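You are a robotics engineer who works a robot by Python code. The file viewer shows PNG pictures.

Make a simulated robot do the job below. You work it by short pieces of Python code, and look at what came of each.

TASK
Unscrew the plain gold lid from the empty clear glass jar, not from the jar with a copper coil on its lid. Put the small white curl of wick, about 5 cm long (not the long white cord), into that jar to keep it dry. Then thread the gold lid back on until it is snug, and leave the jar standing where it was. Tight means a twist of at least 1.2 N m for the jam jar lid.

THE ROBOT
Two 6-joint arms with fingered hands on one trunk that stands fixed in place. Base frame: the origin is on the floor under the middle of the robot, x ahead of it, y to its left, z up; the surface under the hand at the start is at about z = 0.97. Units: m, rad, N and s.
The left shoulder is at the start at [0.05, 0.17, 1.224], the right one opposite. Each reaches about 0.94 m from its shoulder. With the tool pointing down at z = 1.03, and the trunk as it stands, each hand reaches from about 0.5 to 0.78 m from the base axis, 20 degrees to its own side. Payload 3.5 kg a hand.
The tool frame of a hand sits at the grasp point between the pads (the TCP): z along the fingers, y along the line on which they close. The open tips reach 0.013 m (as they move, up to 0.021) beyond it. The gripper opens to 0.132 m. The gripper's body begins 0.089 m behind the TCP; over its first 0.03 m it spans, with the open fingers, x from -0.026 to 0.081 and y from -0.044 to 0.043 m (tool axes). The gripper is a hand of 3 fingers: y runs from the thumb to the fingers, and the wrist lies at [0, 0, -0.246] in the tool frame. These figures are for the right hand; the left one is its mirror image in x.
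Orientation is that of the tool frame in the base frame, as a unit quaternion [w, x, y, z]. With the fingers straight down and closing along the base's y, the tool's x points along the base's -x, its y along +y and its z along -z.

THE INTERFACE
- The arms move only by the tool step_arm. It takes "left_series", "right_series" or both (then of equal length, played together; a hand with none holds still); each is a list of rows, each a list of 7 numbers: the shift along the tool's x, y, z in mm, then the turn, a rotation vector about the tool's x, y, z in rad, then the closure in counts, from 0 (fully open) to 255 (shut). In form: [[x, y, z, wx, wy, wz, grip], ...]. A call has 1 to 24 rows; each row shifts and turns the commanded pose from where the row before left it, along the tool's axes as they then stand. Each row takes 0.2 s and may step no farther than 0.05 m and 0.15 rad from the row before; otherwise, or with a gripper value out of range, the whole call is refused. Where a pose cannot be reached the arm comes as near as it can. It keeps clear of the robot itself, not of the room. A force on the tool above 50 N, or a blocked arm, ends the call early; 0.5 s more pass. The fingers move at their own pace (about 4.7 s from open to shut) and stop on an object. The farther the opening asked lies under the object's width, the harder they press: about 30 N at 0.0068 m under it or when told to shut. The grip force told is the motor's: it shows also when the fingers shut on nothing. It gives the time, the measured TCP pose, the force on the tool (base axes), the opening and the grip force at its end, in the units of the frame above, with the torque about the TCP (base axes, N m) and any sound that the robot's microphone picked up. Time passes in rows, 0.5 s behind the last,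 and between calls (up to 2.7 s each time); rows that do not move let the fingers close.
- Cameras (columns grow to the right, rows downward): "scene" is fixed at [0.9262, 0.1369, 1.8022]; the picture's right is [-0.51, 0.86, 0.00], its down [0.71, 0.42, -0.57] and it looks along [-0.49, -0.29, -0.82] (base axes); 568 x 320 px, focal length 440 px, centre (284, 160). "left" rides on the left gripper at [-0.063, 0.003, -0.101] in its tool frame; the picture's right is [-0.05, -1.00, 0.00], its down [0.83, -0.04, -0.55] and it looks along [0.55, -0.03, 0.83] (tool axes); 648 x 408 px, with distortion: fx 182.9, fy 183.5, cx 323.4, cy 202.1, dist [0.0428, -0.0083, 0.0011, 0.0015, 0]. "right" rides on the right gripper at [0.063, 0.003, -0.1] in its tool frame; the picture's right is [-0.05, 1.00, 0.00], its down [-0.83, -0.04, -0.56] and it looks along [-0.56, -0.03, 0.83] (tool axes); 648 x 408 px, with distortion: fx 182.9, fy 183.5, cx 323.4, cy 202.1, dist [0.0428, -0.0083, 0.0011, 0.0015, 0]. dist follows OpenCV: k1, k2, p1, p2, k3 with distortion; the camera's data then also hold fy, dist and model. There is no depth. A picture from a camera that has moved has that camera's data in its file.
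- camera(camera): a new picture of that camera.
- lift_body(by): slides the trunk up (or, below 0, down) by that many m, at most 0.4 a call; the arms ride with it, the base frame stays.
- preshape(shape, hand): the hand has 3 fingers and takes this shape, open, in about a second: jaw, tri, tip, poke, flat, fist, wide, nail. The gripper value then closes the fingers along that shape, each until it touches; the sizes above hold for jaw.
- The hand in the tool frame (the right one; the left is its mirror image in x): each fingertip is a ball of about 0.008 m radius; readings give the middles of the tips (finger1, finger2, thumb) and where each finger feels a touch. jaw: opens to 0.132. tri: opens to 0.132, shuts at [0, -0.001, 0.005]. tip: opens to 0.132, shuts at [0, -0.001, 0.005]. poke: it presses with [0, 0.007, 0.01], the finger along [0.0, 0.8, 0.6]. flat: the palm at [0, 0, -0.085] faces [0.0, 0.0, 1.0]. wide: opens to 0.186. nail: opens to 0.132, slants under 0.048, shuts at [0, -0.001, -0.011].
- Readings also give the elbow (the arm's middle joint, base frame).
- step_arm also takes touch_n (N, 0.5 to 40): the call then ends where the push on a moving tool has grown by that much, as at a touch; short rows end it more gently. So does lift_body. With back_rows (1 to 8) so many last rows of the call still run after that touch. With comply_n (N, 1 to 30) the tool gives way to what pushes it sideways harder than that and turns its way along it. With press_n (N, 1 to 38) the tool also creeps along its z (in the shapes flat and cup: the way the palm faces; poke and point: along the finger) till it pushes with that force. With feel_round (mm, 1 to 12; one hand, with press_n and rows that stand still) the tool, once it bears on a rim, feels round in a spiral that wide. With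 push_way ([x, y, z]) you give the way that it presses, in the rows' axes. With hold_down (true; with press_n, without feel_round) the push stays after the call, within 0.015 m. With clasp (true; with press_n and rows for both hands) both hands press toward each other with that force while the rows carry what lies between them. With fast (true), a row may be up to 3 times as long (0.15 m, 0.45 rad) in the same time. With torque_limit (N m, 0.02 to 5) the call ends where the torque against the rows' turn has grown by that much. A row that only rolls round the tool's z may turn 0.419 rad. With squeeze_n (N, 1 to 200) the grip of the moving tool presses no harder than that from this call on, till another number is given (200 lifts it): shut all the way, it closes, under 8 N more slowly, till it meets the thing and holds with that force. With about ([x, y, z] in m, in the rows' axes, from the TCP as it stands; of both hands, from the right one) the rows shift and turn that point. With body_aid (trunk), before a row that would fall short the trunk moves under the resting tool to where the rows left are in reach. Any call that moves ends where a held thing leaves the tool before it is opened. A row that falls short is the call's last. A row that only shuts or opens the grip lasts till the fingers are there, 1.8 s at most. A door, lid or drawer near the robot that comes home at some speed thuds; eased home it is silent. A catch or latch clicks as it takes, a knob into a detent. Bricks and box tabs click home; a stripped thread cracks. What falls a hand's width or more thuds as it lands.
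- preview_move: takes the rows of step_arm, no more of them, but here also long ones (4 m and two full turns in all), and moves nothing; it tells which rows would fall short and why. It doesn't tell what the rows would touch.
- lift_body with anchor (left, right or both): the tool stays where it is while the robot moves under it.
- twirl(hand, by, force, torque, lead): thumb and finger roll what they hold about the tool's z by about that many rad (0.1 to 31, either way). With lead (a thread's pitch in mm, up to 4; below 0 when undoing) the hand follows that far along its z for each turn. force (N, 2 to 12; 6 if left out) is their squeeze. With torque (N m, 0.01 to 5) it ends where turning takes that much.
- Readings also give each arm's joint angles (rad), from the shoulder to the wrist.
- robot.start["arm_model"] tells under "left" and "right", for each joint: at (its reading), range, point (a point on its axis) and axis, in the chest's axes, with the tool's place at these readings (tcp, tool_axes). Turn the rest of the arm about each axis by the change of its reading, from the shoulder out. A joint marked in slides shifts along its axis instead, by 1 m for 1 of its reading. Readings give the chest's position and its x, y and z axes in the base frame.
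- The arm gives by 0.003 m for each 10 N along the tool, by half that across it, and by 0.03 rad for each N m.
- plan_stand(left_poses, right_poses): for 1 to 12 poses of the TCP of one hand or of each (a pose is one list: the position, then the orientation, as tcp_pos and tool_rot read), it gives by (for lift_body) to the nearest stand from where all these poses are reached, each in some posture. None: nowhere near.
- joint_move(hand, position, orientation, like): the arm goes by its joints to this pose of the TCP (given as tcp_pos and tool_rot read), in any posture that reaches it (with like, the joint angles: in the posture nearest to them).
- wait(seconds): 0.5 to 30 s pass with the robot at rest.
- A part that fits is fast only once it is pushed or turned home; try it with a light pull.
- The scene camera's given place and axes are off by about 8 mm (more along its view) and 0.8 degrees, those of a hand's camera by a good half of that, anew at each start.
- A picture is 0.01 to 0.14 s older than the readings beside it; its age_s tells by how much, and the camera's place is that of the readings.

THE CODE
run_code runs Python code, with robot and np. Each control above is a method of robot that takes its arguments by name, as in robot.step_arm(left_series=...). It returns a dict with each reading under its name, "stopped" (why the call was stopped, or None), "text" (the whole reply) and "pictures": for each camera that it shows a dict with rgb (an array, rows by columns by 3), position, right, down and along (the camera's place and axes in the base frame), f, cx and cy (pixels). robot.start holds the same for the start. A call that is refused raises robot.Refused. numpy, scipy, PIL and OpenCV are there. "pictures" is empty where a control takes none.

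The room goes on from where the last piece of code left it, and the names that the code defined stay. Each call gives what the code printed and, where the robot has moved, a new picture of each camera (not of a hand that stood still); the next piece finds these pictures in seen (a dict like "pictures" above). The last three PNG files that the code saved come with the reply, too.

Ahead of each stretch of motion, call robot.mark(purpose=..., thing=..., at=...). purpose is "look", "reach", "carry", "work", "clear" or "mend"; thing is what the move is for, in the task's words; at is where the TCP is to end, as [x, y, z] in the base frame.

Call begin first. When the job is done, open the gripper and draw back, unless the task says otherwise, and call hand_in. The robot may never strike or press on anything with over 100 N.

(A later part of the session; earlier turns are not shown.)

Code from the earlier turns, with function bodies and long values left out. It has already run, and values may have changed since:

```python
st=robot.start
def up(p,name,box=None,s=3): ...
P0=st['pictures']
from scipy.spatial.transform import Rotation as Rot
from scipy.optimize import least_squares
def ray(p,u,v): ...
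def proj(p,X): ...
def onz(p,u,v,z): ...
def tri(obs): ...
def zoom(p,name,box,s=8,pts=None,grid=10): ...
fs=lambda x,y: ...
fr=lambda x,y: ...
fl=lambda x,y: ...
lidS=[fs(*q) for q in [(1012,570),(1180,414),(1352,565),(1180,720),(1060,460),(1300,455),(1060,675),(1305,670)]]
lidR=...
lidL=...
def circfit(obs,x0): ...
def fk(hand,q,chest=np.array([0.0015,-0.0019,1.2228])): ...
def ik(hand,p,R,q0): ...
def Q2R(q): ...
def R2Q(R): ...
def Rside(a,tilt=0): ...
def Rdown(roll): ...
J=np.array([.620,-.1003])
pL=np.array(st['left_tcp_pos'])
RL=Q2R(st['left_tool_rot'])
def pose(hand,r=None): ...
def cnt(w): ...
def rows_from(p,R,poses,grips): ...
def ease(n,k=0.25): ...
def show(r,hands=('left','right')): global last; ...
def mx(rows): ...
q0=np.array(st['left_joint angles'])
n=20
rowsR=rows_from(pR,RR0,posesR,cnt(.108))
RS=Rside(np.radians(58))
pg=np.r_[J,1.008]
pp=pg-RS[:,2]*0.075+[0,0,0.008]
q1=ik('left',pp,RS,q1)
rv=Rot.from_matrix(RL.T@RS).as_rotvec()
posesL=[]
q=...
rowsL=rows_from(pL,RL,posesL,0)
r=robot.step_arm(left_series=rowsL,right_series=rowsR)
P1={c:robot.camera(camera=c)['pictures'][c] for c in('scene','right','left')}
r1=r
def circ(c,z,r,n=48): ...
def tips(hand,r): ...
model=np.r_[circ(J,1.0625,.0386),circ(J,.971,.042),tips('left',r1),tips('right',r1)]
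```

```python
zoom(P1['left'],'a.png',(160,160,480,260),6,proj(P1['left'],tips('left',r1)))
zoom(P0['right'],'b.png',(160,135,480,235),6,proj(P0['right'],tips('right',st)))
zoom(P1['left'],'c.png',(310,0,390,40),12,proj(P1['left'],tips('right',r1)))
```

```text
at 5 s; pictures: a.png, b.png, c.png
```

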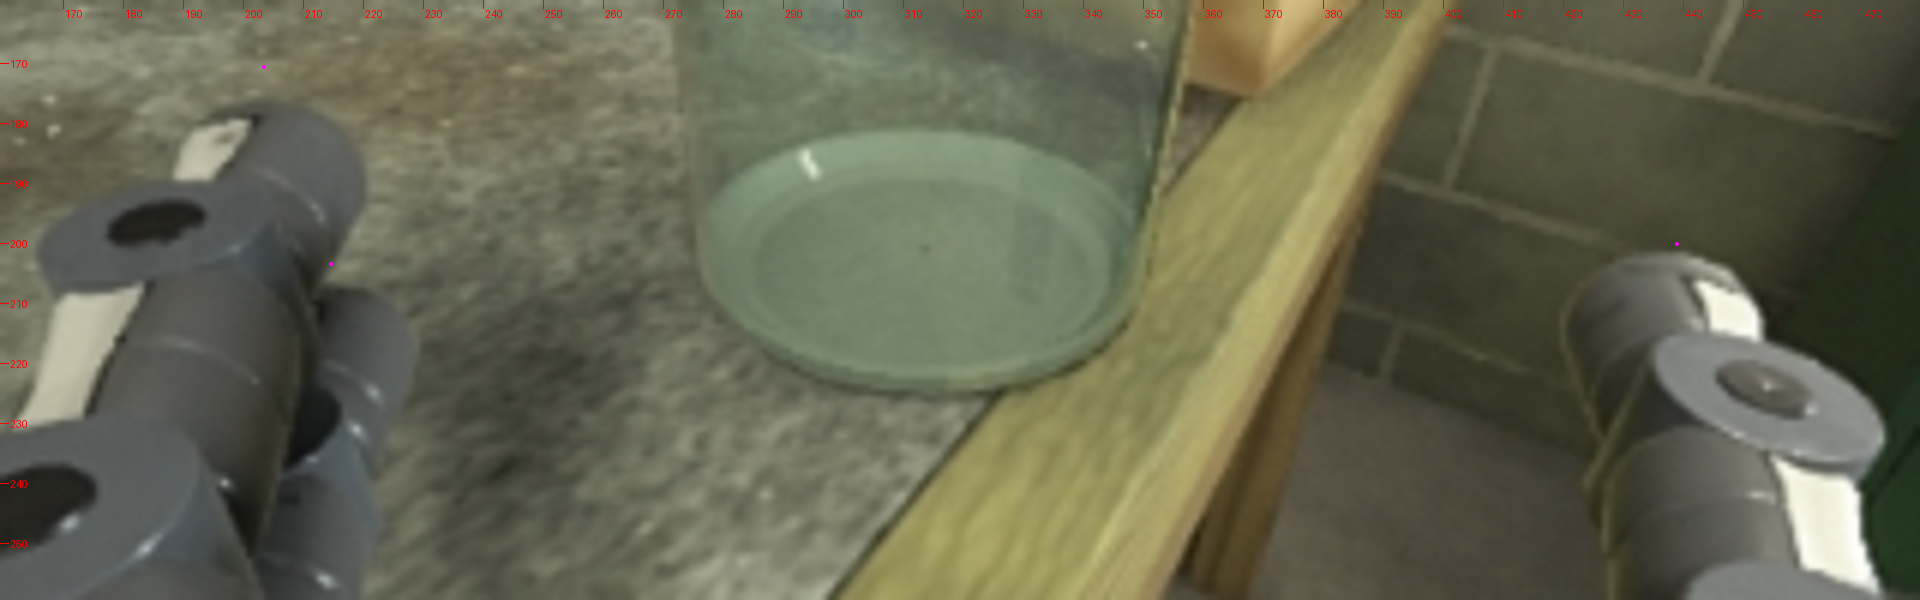

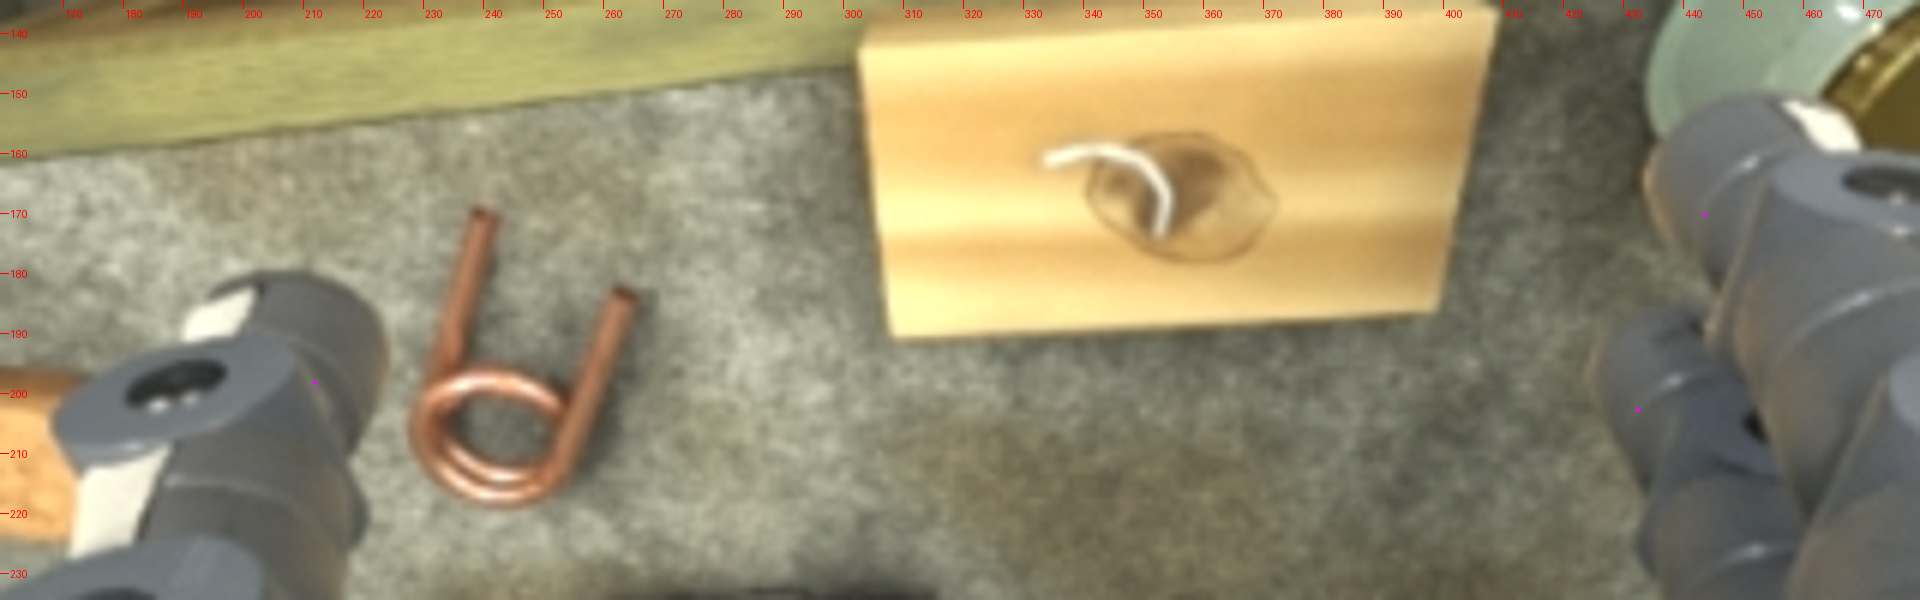

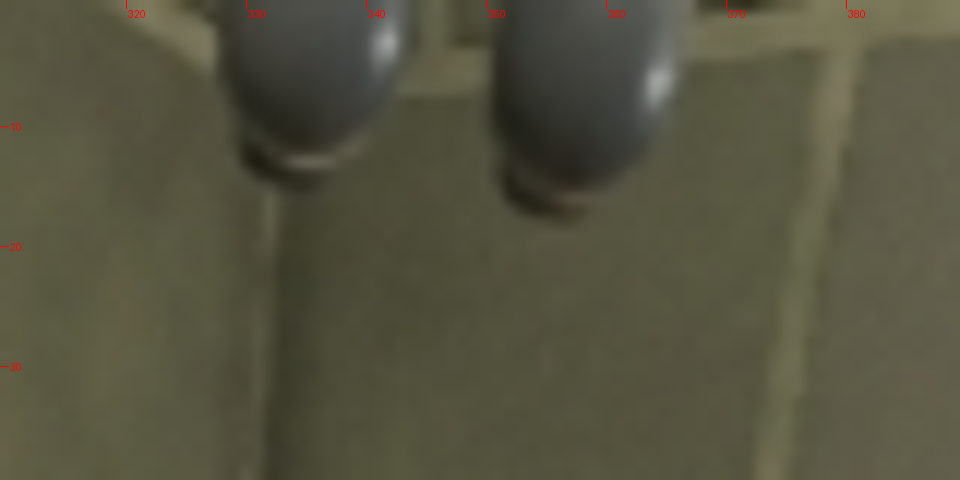

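```python
def Z(x0,y0,s): return lambda x,y:(x0+x/s-.5,y0+y/s-.5)
views={'S':(P0['scene'],'scene',None),'R0':(P0['right'],'right',st),'L0':(P0['left'],'left',st),'R1':(P1['right'],'right',r1),'L1':(P1['left'],'left',r1)}
zl=Z(255,100,9);zr=Z(200,0,6);zs=Z(180,150,9);z3=Z(0,0,3)
PT={
'n-':[('S',fs(330,89)),('R0',fr(55,268)),('L0',fl(1670,640)),('L1',zl(1340,261))],
'n+':[('S',fs(880,372)),('R0',fr(805,222)),('L0',fl(857,598)),('L1',zl(1085,450)),('R1',zr(958,1042))],
'f+':[('S',fs(660,668)),('R0',fr(732,572)),('L0',fl(1232,89)),('R1',zr(1305,695))],
'f-':[('S',fs(97,357)),('R0',fr(95,604))],
'f+b':[('S',fs(692,742)),('L0',fl(985,76)),('R1',zr(1228,665))],
'n+b':[('S',fs(897,455)),('R0',fr(745,182)),('R1',zr(935,968)),('L1',zl(1035,688))],
'wA':[('S',fs(396,240)),('R0',fr(272,398)),('L0',fl(1650,490)),('L1',zl(1140,230))],
'wB':[('S',fs(443,392)),('R0',fr(408,486)),('L0',fl(1570,322))],
'dot':[('L0',fl(274,394)),('L1',zl(532,913))],
'lcd1':[('S',z3(95,708)),('R0',z3(818,718)),('R1',z3(1873,476))],
'lcd2':[('S',z3(161,750)),('R0',z3(889,715)),('R1',z3(1842,390))],
'lcd3':[('S',z3(133,781)),('R0',z3(891,739)),('R1',z3(1915,348))],
}
CIR={'lid':[('S',lidS),('R0',lidR),('L0',lidL),
 ('R1',[zr(*q) for q in[(630,287),(760,333),(855,450),(893,600),(860,745),(780,845),(655,888),(520,845),(420,730),(378,580),(410,425),(500,322)]]),
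 ('L1',[zl(*q) for q in[(142,205),(200,150),(320,124),(480,117),(680,130),(850,168),(950,215),(966,245),(850,281),(680,291),(480,286),(300,262),(190,232)]])]}
za=Z(160,160,6);zb=Z(160,135,6)
# silhouettes of finger tips: (view, hand, view that holds the pose, tip index, points)
SIL=[('L1','L1',0,[za(*q) for q in[(280,103),(335,125),(362,165),(365,195)]]),
('L1','L1',1,[za(*q) for q in[(350,286),(395,305),(417,350)]]),
('L1','L1',2,[za(*q) for q in[(1562,325),(1585,278),(1655,252)]]),
('R0','R0',0,[zb(*q) for q in[(1644,185),(1675,122),(1760,92)]]),
('R0','R0',1,[zb(*q) for q in[(1588,378),(1610,328),(1670,305)]]),
('R0','R0',2,[zb(*q) for q in[(290,270),(360,295),(388,355)]]),
('R1','R1',0,[zr(*q) for q in[(1289,1000),(1318,937),(1390,908)]]),
('R1','R1',1,[zr(*q) for q in[(1241,1192),(1265,1140),(1325,1119)]]),
('R1','R1',2,[zr(*q) for q in[(170,1073),(238,1102),(262,1160)]])]
CEN=[('R1','L1',2,zr(275,977)),('S','L1',2,zs(1045,368)),('S','R1',0,zs(238,378)),('S','R1',2,zs(872,198))]
def campose(x,name,ix):
    p,c,r=views[name];B=np.stack([p['right'],p['down'],p['along']],1);m=x[ix[c]]
    pos=p['position']+B@m[:3];B=B@Rot.from_rotvec(m[3:]).as_matrix()
    if r is not None:
        e=x[ix['e'+name]];t=np.array(r[c+'_tcp_pos']);Re=Rot.from_rotvec(e[3:]).as_matrix();pos=t+e[:3]+Re@(pos-t);B=Re@B
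    return pos,B
_dc={}
def dcam(name,q):
    k=(name,tuple(q))
    if k not in _dc:
        p=views[name][0];o,d=ray(p,*q);_dc[k]=np.linalg.solve(np.stack([p['right'],p['down'],p['along']],1),d)
    return _dc[k]
def bundle(extra=None):
    ix={};x0=[]
    def add(k,v): ix[k]=slice(len(x0),len(x0)+len(v));x0.extend(v)
    for c in('scene','left','right'): add(c,[0]*6)
    for k,v in views.items():
        if v[2] is not None: add('e'+k,[0]*6)
    for k,o in PT.items(): add(k,tri([(views[v][0],*q) for v,q in o])[0])
    for k in CIR: add(k,CI0[k])
    add('rt',[.009])
    def f(x):
        C={k:campose(x,k,ix) for k in views};res=[]
        def tip(vn,i):
            _,c,r=views[vn];return tips(c,r)[i]+x[ix['e'+vn]][:3]
        def rp(v,q,X,sg):
            o,B=C[v];d=X-o;d=B.T@d/np.linalg.norm(d);return (d-dcam(v,q))*views[v][0]['f']/sg
        for c in('scene','left','right'):
            m=x[ix[c]];res+=list(m[:3]/(.009 if c=='scene' else .006))+list(m[3:]/np.radians(.8 if c=='scene' else .5))
        for k,v in views.items():
            if v[2] is not None: e=x[ix['e'+k]];res+=list(e[:3]/.0007)+list(e[3:]/.002)
        for k,ob in PT.items():
            for v,q in ob: res+=list(rp(v,q,x[ix[k]],.5))
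        for v,vn,i,q in CEN: res+=list(rp(v,q,tip(vn,i),1.))
        for v,vn,i,qs in SIL:
            o,B=C[v]
            for q in qs: res.append((np.linalg.norm(np.cross(tip(vn,i)-o,B@dcam(v,q)))-x[ix['rt']][0])/.001)
        res.append((x[ix['rt']][0]-.0085)/.001)
        for k,ob in CIR.items():
            c=x[ix[k]];X=circ(c,c[2],c[3],240)
            for v,qs in ob:
                o,B=C[v];D=(X-o)@B;D/=np.linalg.norm(D,axis=1)[:,None]
                for q in qs:
                    d=dcam(v,q);i=np.argmax(D@d);nn=np.cross(D[i-1],D[(i+1)%240]);nn/=np.linalg.norm(nn);res.append(nn@(d-D[i])*views[v][0]['f']/.7)
        if extra: res+=extra(x,ix)
        return np.array(res)
    s=least_squares(f,np.array(x0,float),loss='soft_l1',f_scale=2,x_scale=.001,max_nfev=40)
    print('rms',np.sqrt(np.mean(s.fun**2)),'max',np.abs(s.fun).max())
    return {k:s.x[v] for k,v in ix.items()}
CI0={'lid':[.628,-.1,1.055,.04]}
sol=bundle()
for k,v in sol.items(): print(k,v)
def fix(p,c):
    B=np.stack([p['right'],p['down'],p['along']],1);m=sol[c];q=dict(p);q['position']=p['position']+B@m[:3];B=B@Rot.from_rotvec(m[3:]).as_matrix();q['right'],q['down'],q['along']=B.T;return q
c=sol['lid'];zt=(sol['f+b'][2]+sol['n+b'][2])/2
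model=np.r_[circ(c,c[2],c[3]),circ(c,c[2]-.010,c[3]),circ(c,zt+.002,.042),circ(c,zt+.06,.042)]
zoom(P1['left'],'a.png',(255,100,415,235),8,proj(fix(P1['left'],'left'),model))
```

```text
rms 0.4342353068409258 max 1.805293793883039
scene [-0.0038  0.0004  0.0052 -0.0046  0.0042  0.0181]
left [ 0.0007 -0.0108 -0.0017 -0.0001  0.003   0.001 ]
right [-0.0022  0.0031  0.0047 -0.0031  0.0025  0.0012]
eR0 [-0.0001 -0.     -0.0001  0.0004  0.0004  0.    ]
eL0 [-0.0001  0.0004 -0.0002  0.0005  0.      0.0009]
eR1 [ 0.     -0.0002  0.     -0.0002  0.0005  0.    ]
eL1 [ 0.0002 -0.0001  0.0003  0.0005 -0.0006 -0.0007]
n- [ 0.6018 -0.391   1.0117]
n+ [ 0.6015 -0.2105  1.0123]
f+ [ 0.6965 -0.2101  1.0121]
f- [ 0.6971 -0.3901  1.0118]
f+b [ 0.6965 -0.21    0.97  ]
n+b [ 0.6024 -0.2102  0.9709]
wA [ 0.6346 -0.3387  1.0211]
wB [ 0.6628 -0.3025  1.0161]
dot [ 0.6294 -0.1     0.9733]
lcd1 [ 0.8524 -0.5017  0.9851]
lcd2 [ 0.8524 -0.4397  0.9852]
lcd3 [ 0.8769 -0.4398  0.9868]
lid [ 0.6288 -0.1001  1.0587  0.0396]
rt [0.0088]
at 5 s; pictures: a.png
```

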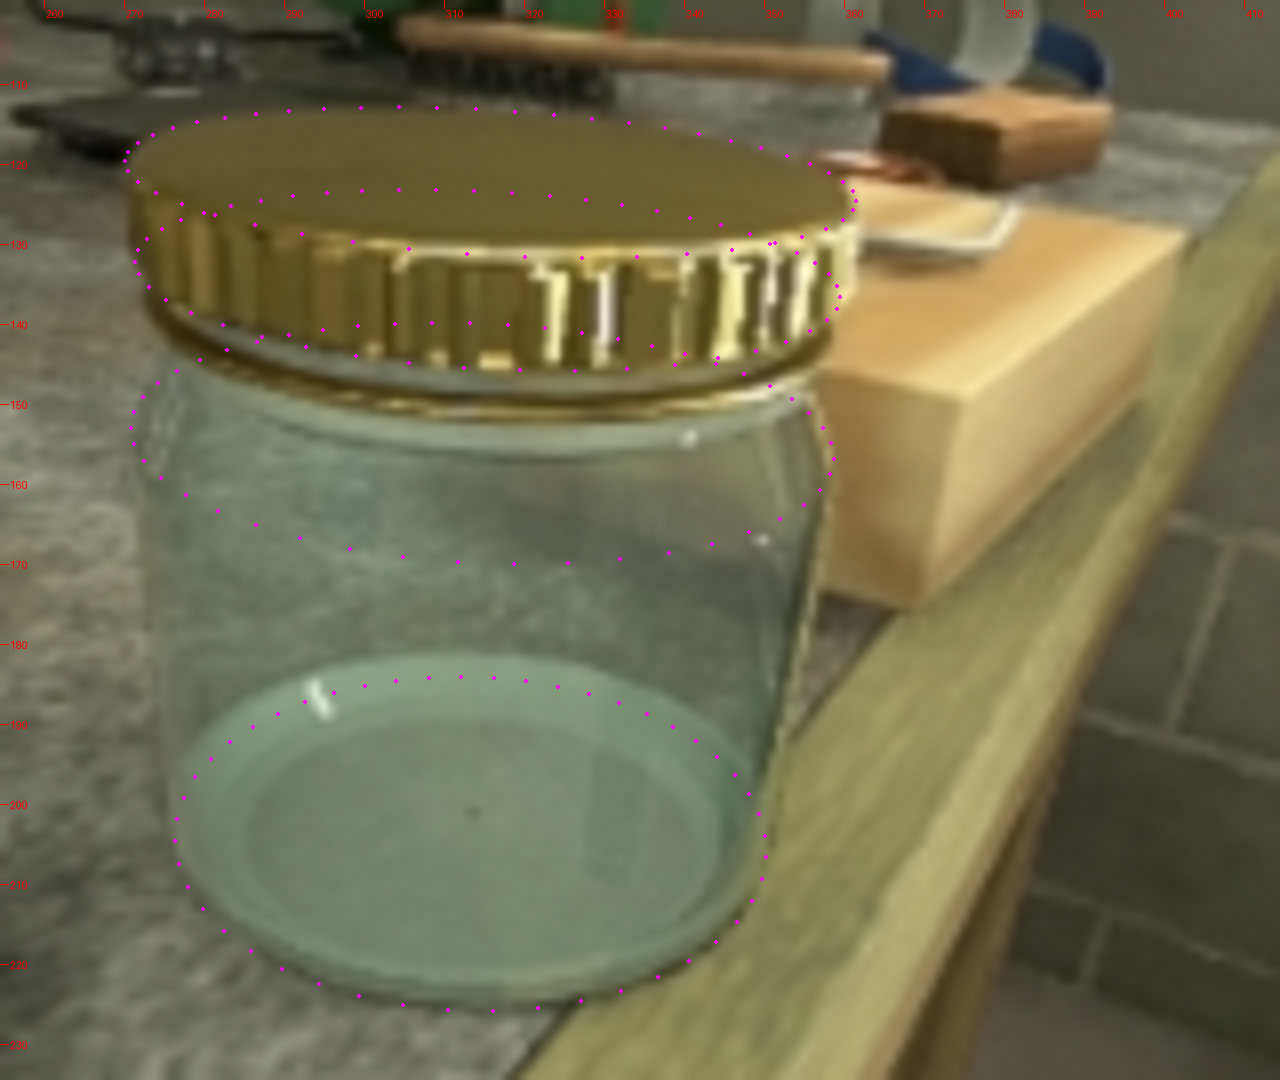

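```python
J=np.array([.6292,-.1001]);ZT=.970
def line(hand,p1,R1,n,g,k=.25,rv=None,bulge=None):
    p,R=pose(hand)
    if rv is None: rv=Rot.from_matrix(R.T@R1).as_rotvec()
    ps=[(p+(np.array(p1)-p)*s+(0 if bulge is None else np.array(bulge)*np.sin(np.pi*s)),R@Rot.from_rotvec(np.array(rv)*s).as_matrix()) for s in ease(n,k)]
    return rows_from(p,R,ps,g)
pg=np.r_[J,1.006]
n=16
rowsL=line('left',pg,RS,n,[0]*9+[cnt(.104)]*7)
rowsR=line('right',np.r_[J,1.088],Rdown(4.33),n,cnt(.108),k=.15)
print(mx(rowsL),mx(rowsR))
t=robot.preview_move(left_series=rowsL,right_series=rowsR)['text'];print(t)
if t.startswith('every row'):
    robot.mark(purpose='reach',thing='empty clear glass jar and its gold lid',at=[float(x) for x in pg])
    r=robot.step_arm(left_series=rowsL,right_series=rowsR);show(r);r2=r
    P2={c:robot.camera(camera=c)['pictures'][c] for c in('scene','right','left')}
    model=np.r_[circ(J,1.0587,.0398),circ(J,1.0487,.0398),circ(J,.972,.042),tips('left',r),tips('right',r)]
    zoom(P2['left'],'a.png',(150,0,500,330),3,proj(fix(P2['left'],'left'),model),grid=20)
    zoom(P2['right'],'b.png',(150,0,500,330),3,proj(fix(P2['right'],'right'),model),grid=20)
```

```text
(np.float64(6.924237824081794), np.float64(0.00040512033777225507)) (np.float64(5.841650793878582), np.float64(0.14103639764033282))
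every row is in reach
left fingertips at the last pose, as now bent (base frame): [[0.695, -0.066, 1.019], [0.695, -0.066, 0.995], [0.568, -0.144, 1.006]]
right fingertips at the last pose, as now bent (base frame): [[0.576, -0.133, 1.083], [0.567, -0.111, 1.083], [0.688, -0.075, 1.084]]
t 8.8 stopped None
  left_tcp_pos [0.6288, -0.1008, 1.0051]
  left_tool_rot [0.619, 0.344, 0.618, -0.341]
  left_contact_force [0.3, 0.5, -0.6]
  left_wrist_torque [0.01, -0.01, -0.05]
  left_gripper_width 0.1011
  left_gripper_force 0.1
  left_shape jaw
  left_fingertips [[-0.0118, 0.0607, 0.0044], [0.0118, 0.0597, 0.0048], [-0.0008, -0.0611, 0.0034]]
  left_joint angles [-0.14, 1.124, 0.0, 0.08, 1.92, -0.951, -0.565]
  right_tcp_pos [0.6301, -0.0987, 1.0889]
  right_tool_rot [0.0, 0.829, -0.559, -0.001]
  right_contact_force [0.2, -0.8, 0.5]
  right_wrist_torque [0.01, 0.0, 0.02]
  right_gripper_width 0.1059
  right_gripper_force 0.2
  right_shape jaw
  right_fingertips [[0.0127, 0.0621, 0.0053], [-0.0122, 0.0615, 0.0046], [0.0002, -0.0631, 0.0042]]
  right_joint angles [-0.122, 1.761, 0.0, 0.175, 0.0, -1.763, 2.878]
  left joints allow a turn about the tool's z of [2.443, -3.491]
  right joints allow a turn about the tool's z of [0.0, -5.76]
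  chest position [0.0014, -0.0017, 1.2228]
at 9 s; pictures: scene, right, left, a.png, b.png
```

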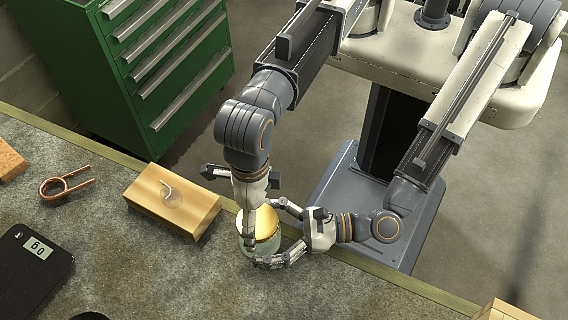

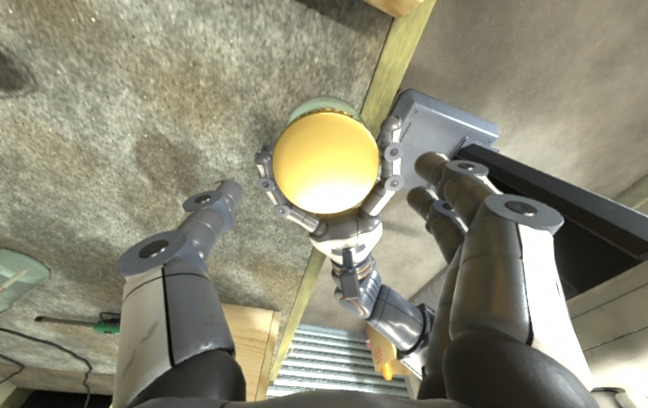

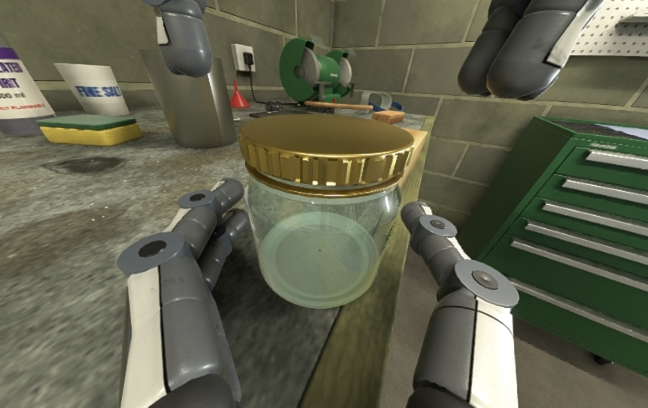

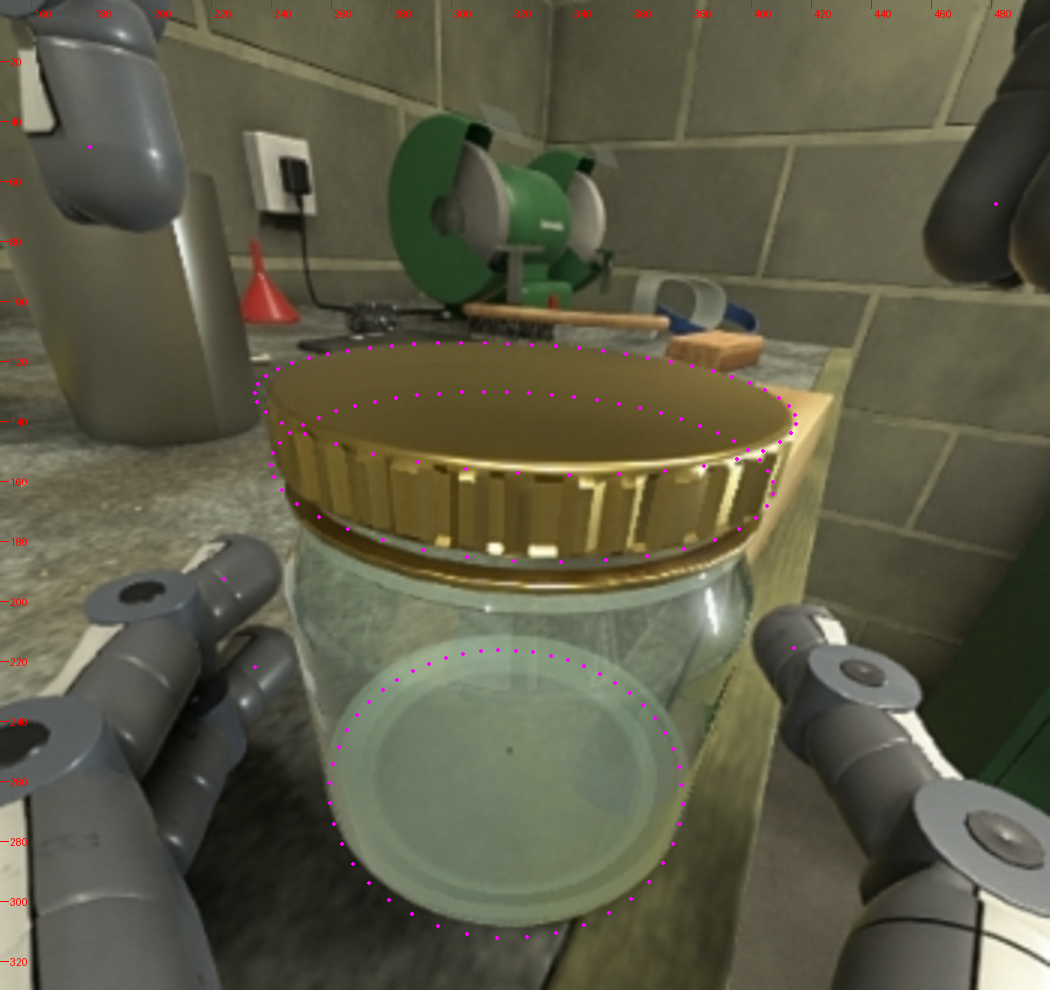

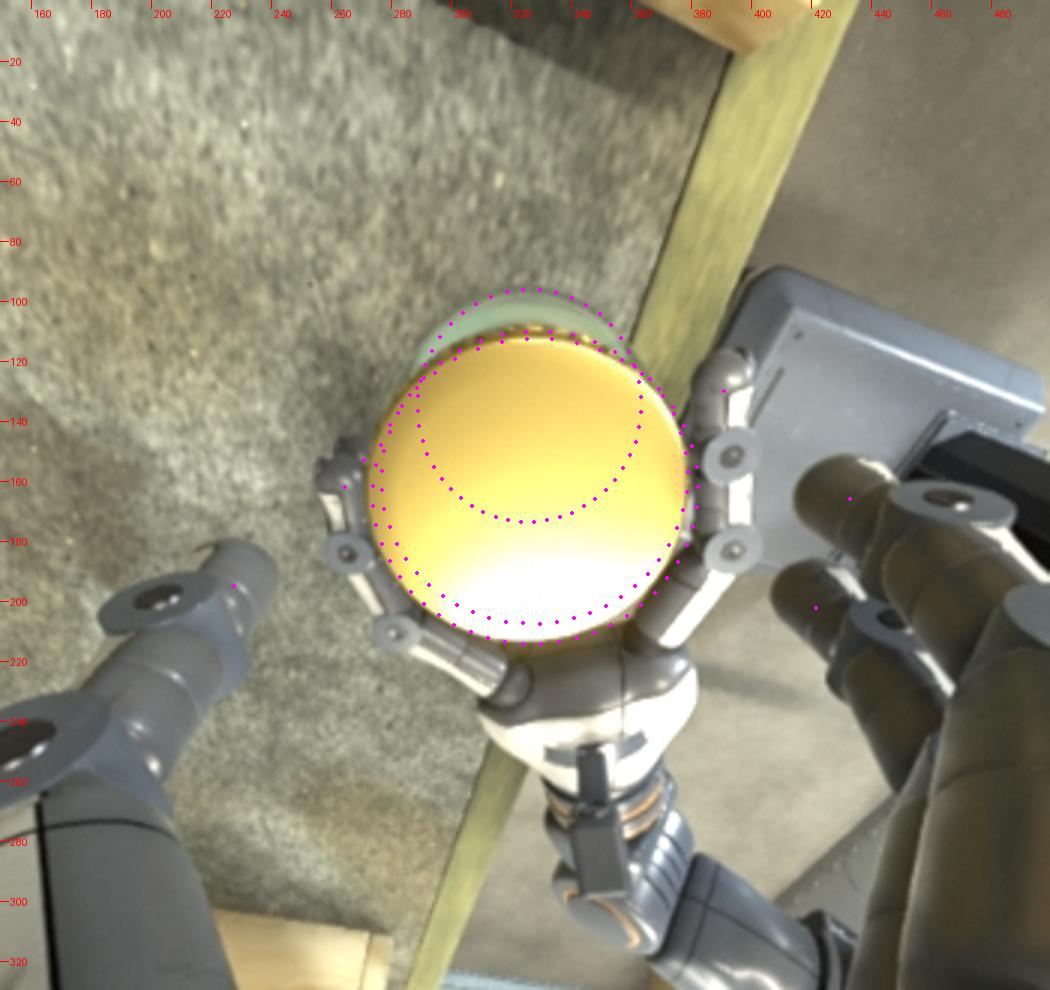

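```python
J=np.array([.6299,-.1000])
def snap():
    return {c:robot.camera(camera=c)['pictures'][c] for c in('scene','right','left')}
n=6
rowsL=[[0,.75,0,0,0,0,255]]*2+[[0,0,0,0,0,0,255]]*4
rowsR=line('right',np.r_[J,1.0578],Rdown(4.33),n,cnt(.098))
robot.mark(purpose='reach',thing='gold lid, with the jar held',at=[.6299,-.1,1.0578])
r=robot.step_arm(left_series=rowsL,right_series=rowsR);show(r);r3=r
P3=snap()
model=np.r_[circ(J,1.0587,.0398),circ(J,1.0487,.0398),circ(J,.972,.042),tips('left',r),tips('right',r)]
zoom(P3['left'],'a.png',(150,0,500,330),3,proj(fix(P3['left'],'left'),model),grid=20)
zoom(P3['right'],'b.png',(150,0,500,330),3,proj(fix(P3['right'],'right'),model),grid=20)
```

```text
t 10.5 stopped None
  left_tcp_pos [0.6307, -0.1005, 1.0054]
  left_tool_rot [0.62, 0.344, 0.618, -0.34]
  left_contact_force [0.1, -0.2, 0.0]
  left_wrist_torque [0.02, 0.03, -0.01]
  left_gripper_width 0.0751
  left_gripper_force 30.3
  left_shape jaw
  left_fingertips [[-0.0118, 0.0455, 0.0051], [0.0124, 0.0451, 0.0053], [0.0003, -0.0492, 0.0041]]
  left_touch [[-0.0118, 0.041, 0.0024], [0.0109, 0.0397, 0.0033], [-0.0001, -0.0442, -0.0035]]
  left_joint angles [-0.138, 1.126, 0.0, 0.082, 1.916, -0.951, -0.562]
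  right_tcp_pos [0.6284, -0.1001, 1.0574]
  right_tool_rot [0.0, 0.83, -0.558, -0.001]
  right_contact_force [0.3, 0.0, 0.3]
  right_wrist_torque [-0.02, -0.03, 0.02]
  right_gripper_width 0.0966
  right_gripper_force 0.0
  right_shape jaw
  right_fingertips [[0.0126, 0.0574, 0.0041], [-0.0124, 0.0569, 0.0048], [-0.0003, -0.058, 0.0047]]
  right_joint angles [-0.12, 1.709, 0.0, 0.168, 0.002, -1.71, 2.875]
  left joints allow a turn about the tool's z of [2.443, -3.491]
  right joints allow a turn about the tool's z of [0.0, -5.76]
  chest position [0.0014, -0.0017, 1.2228]
at 10 s; pictures: scene, right, left, a.png, b.png
```

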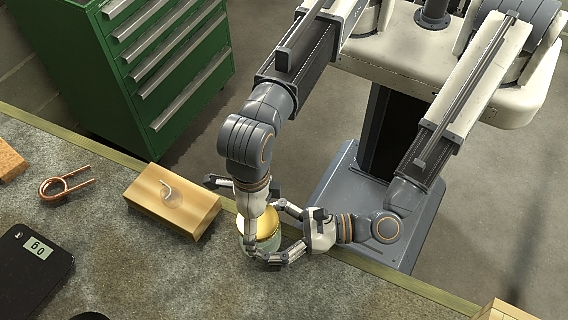

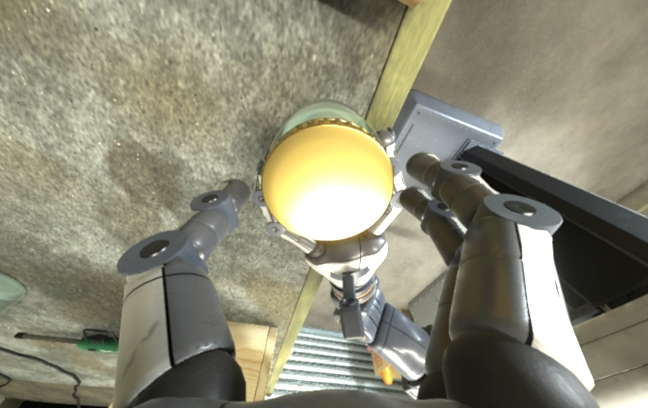

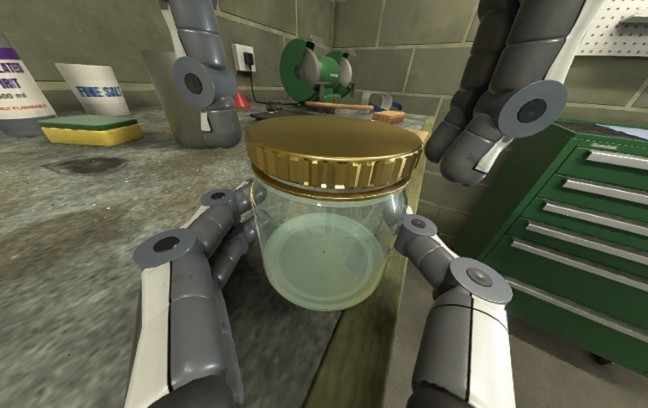

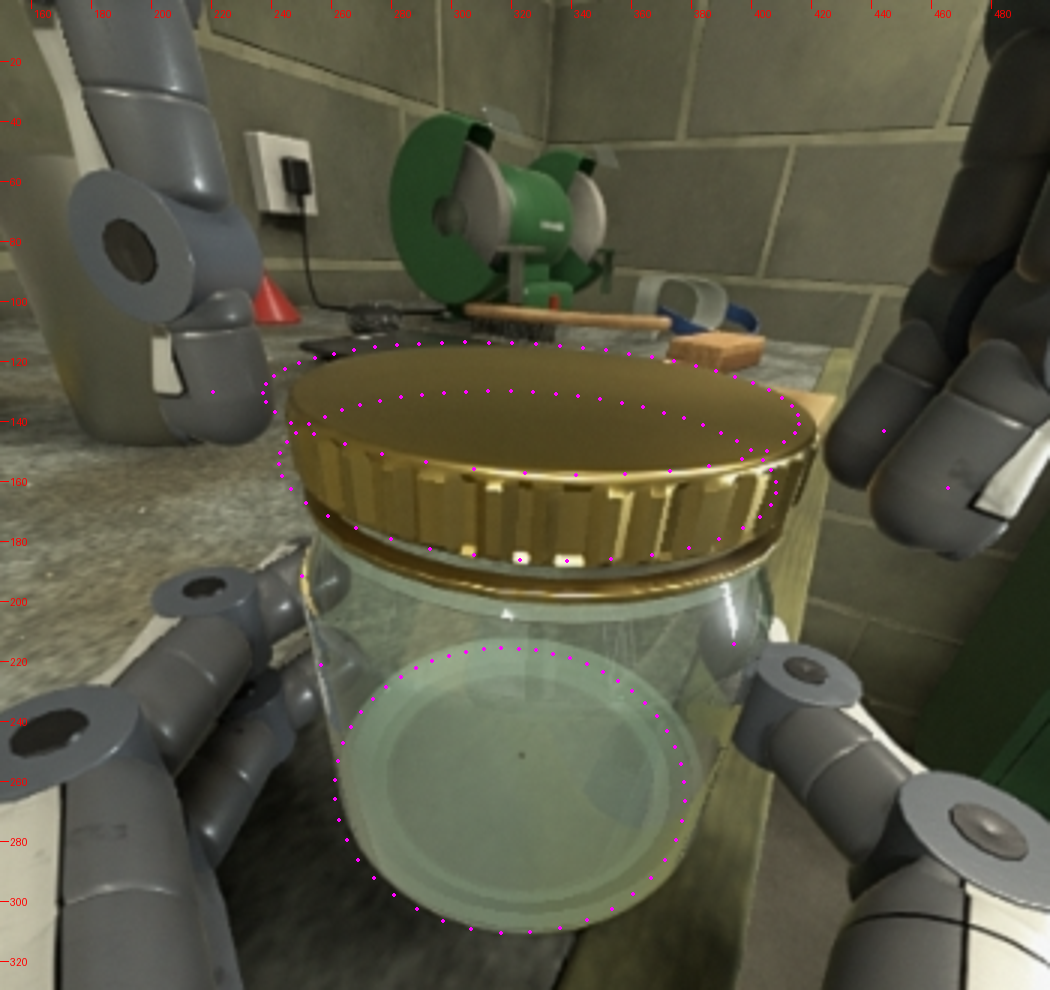

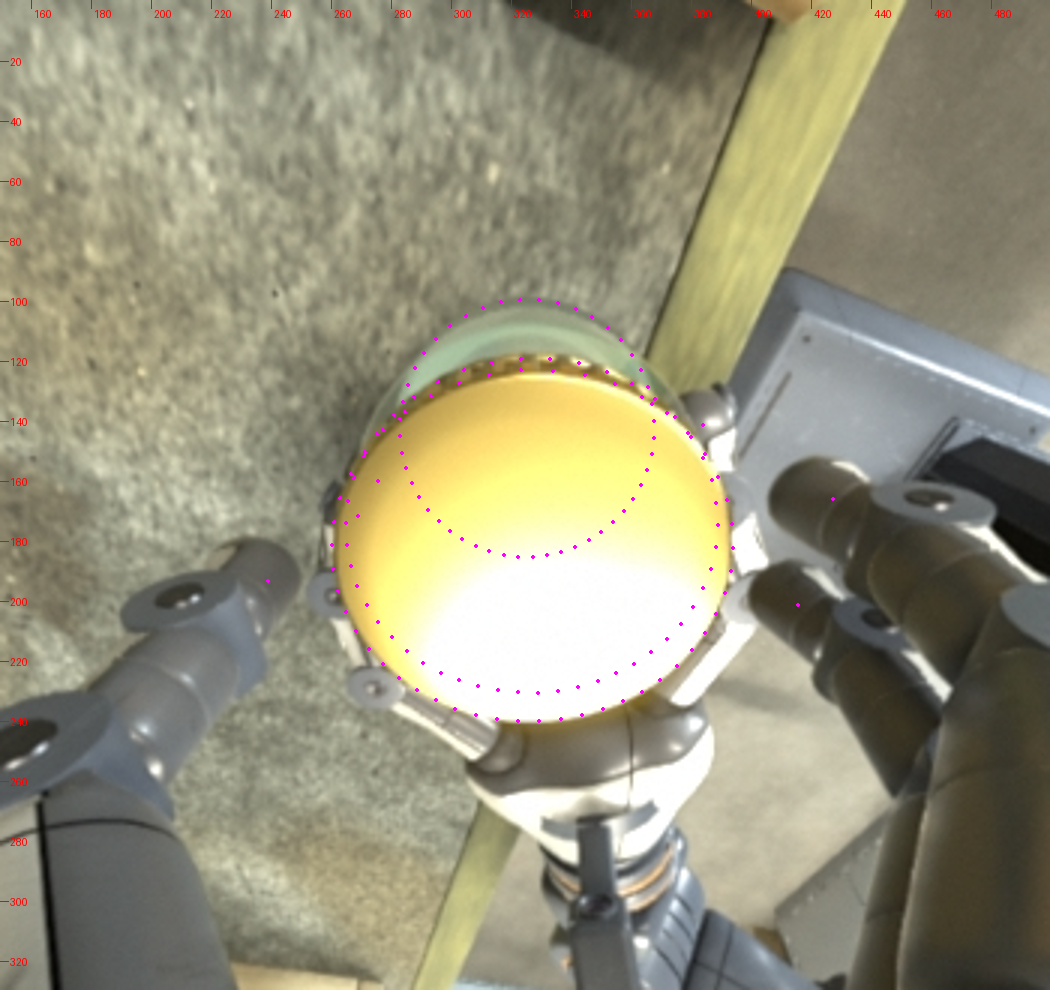

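```python
r=robot.step_arm(right_series=[[0,0,0,0,0,0,255]]*2);show(r);r4=r
P4=snap()
zoom(P4['left'],'a.png',(150,0,500,330),3,grid=20)
zoom(P4['right'],'b.png',(150,0,500,330),3,grid=20)
```

```text
t 12.8 stopped None
  left_tcp_pos [0.631, -0.1, 1.0055]
  left_tool_rot [0.619, 0.344, 0.618, -0.34]
  left_contact_force [0.5, 0.4, 1.0]
  left_mean force [0.25, -0.2, 0.05]
  left_wrist_torque [-0.01, 0.0, 0.07]
  left_gripper_width 0.0749
  left_gripper_force 30.3
  left_shape jaw
  left_fingertips [[-0.0118, 0.0455, 0.0051], [0.0124, 0.0451, 0.0053], [0.0005, -0.0477, 0.0041]]
  left_touch [[-0.0117, 0.0419, 0.0025], [0.0106, 0.0401, 0.0026], [0.0002, -0.0434, -0.0027]]
  left_joint angles [-0.136, 1.126, 0.0, 0.082, 1.918, -0.951, -0.562]
  right_tcp_pos [0.6283, -0.1003, 1.0575]
  right_tool_rot [0.0, 0.83, -0.558, -0.001]
  right_contact_force [-0.3, -1.2, 0.0]
  right_mean force [-0.43, -0.29, 0.11]
  right_wrist_torque [-0.01, 0.06, -0.07]
  right_gripper_width 0.07
  right_gripper_force 30.1
  right_shape jaw
  right_fingertips [[0.0119, 0.0414, 0.0055], [-0.0116, 0.0428, 0.0054], [-0.0002, -0.0445, 0.0043]]
  right_touch [[0.0105, 0.0382, 0.0048], [-0.0111, 0.0377, 0.0043], [-0.0003, -0.0405, 0.0043]]
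  right_joint angles [-0.12, 1.709, 0.0, 0.169, 0.0, -1.71, 2.875]
  right joints allow a turn about the tool's z of [0.0, -5.76]
  chest position [0.0014, -0.0017, 1.2228]
at 13 s; pictures: scene, right, a.png, b.png
```

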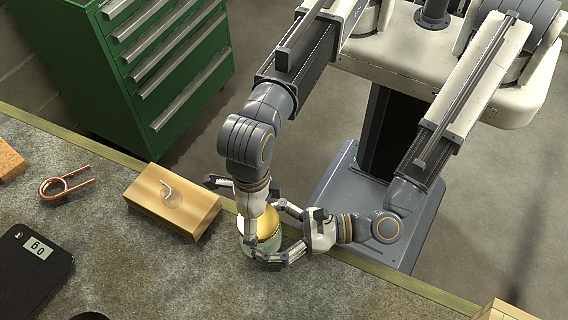

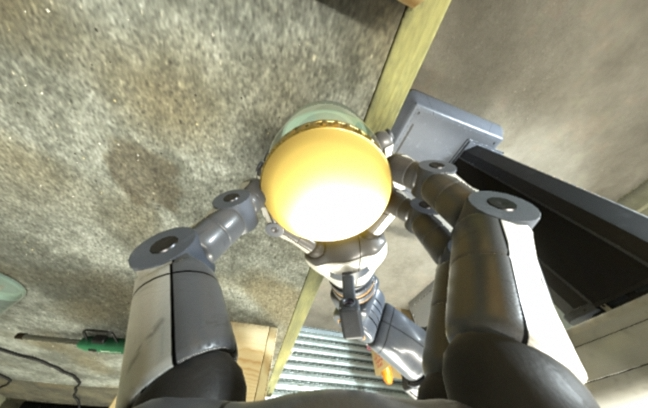

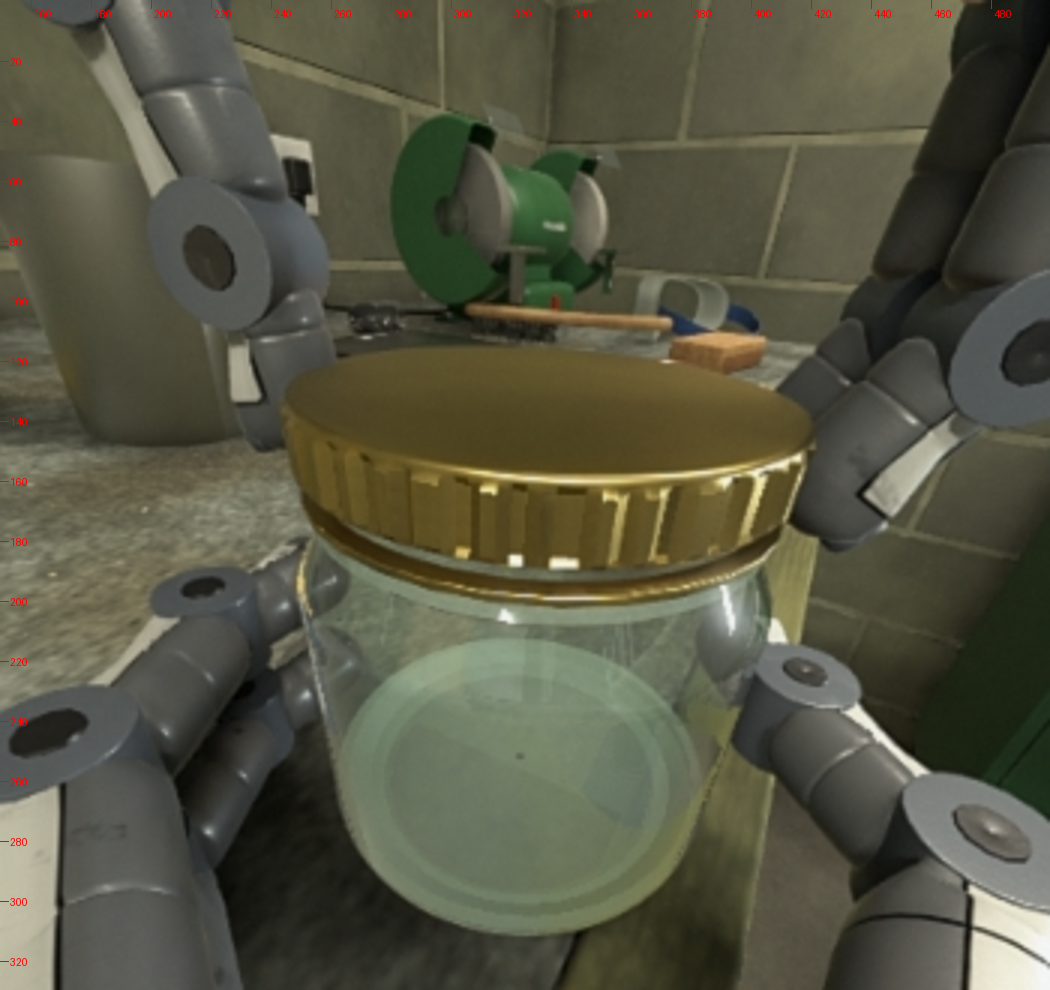

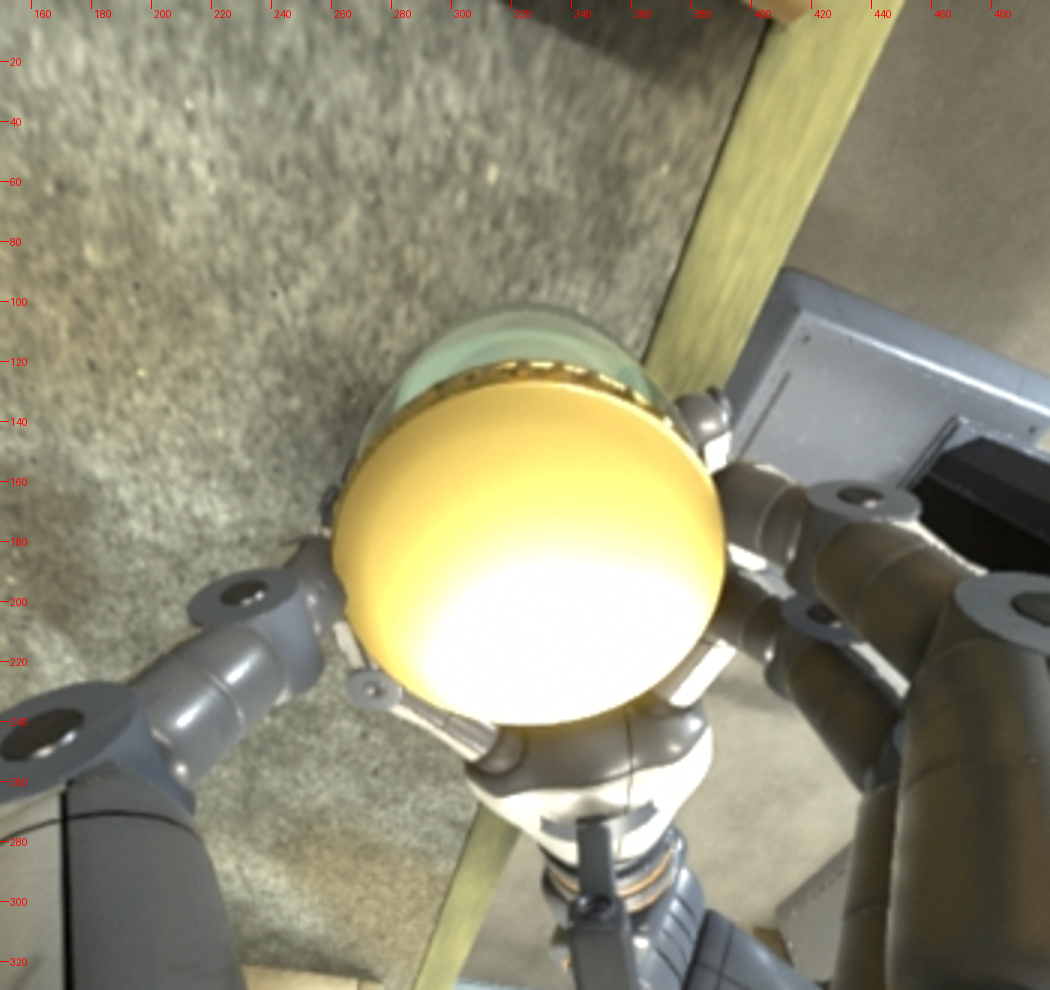

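```python
PITCH=3.0
def turnrows(steps,pitch=PITCH,g=255): return [[0,0,pitch*a/(2*np.pi),0,0,a,g] for a in steps]
robot.mark(purpose='work',thing='gold lid (unscrew)',at=[.629,-.1,1.061])
r=robot.step_arm(right_series=turnrows([-.05,-.08,-.1,-.1,-.12,-.14,-.14,-.14,-.14]),about=[0,-.001,0]);show(r);r5=r
print(r['text'][-400:])
P5=snap()
zoom(P5['left'],'a.png',(150,0,500,330),3,grid=20)
zoom(P5['right'],'b.png',(150,0,500,330),3,grid=20)
```

```text
t 15.0 stopped None
  left_tcp_pos [0.6308, -0.1012, 1.0066]
  left_tool_rot [0.62, 0.341, 0.62, -0.339]
  left_contact_force [2.7, -1.7, -0.2]
  left_wrist_torque [0.0, 0.04, 0.1]
  left_gripper_width 0.0733
  left_gripper_force 29.4
  left_shape jaw
  left_fingertips [[-0.0118, 0.0455, 0.0051], [0.0126, 0.0436, 0.0047], [0.0005, -0.0477, 0.0041]]
  left_touch [[-0.0119, 0.0399, 0.0038], [0.0113, 0.0389, 0.0048], [0.0, -0.0434, -0.0036]]
  left_joint angles [-0.141, 1.126, 0.0, 0.08, 1.922, -0.946, -0.564]
  right_tcp_pos [0.6288, -0.0997, 1.0587]
  right_tool_rot [-0.001, 0.996, -0.089, -0.002]
  right_contact_force [-1.8, 3.2, 2.2]
  right_wrist_torque [0.08, 0.02, -0.12]
  right_gripper_width 0.0699
  right_gripper_force 29.8
  right_shape jaw
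  right_fingertips [[0.0119, 0.0414, 0.0055], [-0.0116, 0.0428, 0.0054], [-0.0002, -0.0445, 0.0043]]
  right_touch [[0.0102, 0.037, 0.005], [-0.0092, 0.0375, 0.0047], [-0.0011, -0.0404, 0.0042]]
  right_joint angles [-0.12, 1.71, 0.0, 0.169, 0.005, -1.712, 1.871]
  right joints allow a turn about the tool's z of [1.047, -4.887]
  chest position [0.0014, -0.0016, 1.2228]
 0.037, 0.005], [-0.0092, 0.0375, 0.0047], [-0.0011, -0.0404, 0.0042]]
right_joint angles: [-0.12, 1.71, 0.0, 0.169, 0.005, -1.712, 1.871]
right_elbow: [0.5313, -0.1105, 1.295]
right joints allow a turn about the tool's z of: [1.047, -4.887]
trunk travel left (down, up): [-0.709, 0.001]
chest position: [0.0014, -0.0016, 1.2228]
chest axes: [[1.0, 0.0, -0.0009], [0.0, 1.0, 0.0], [0.0009, 0.0, 1.0]]
at 15 s; pictures: scene, right, left, a.png, b.png
```

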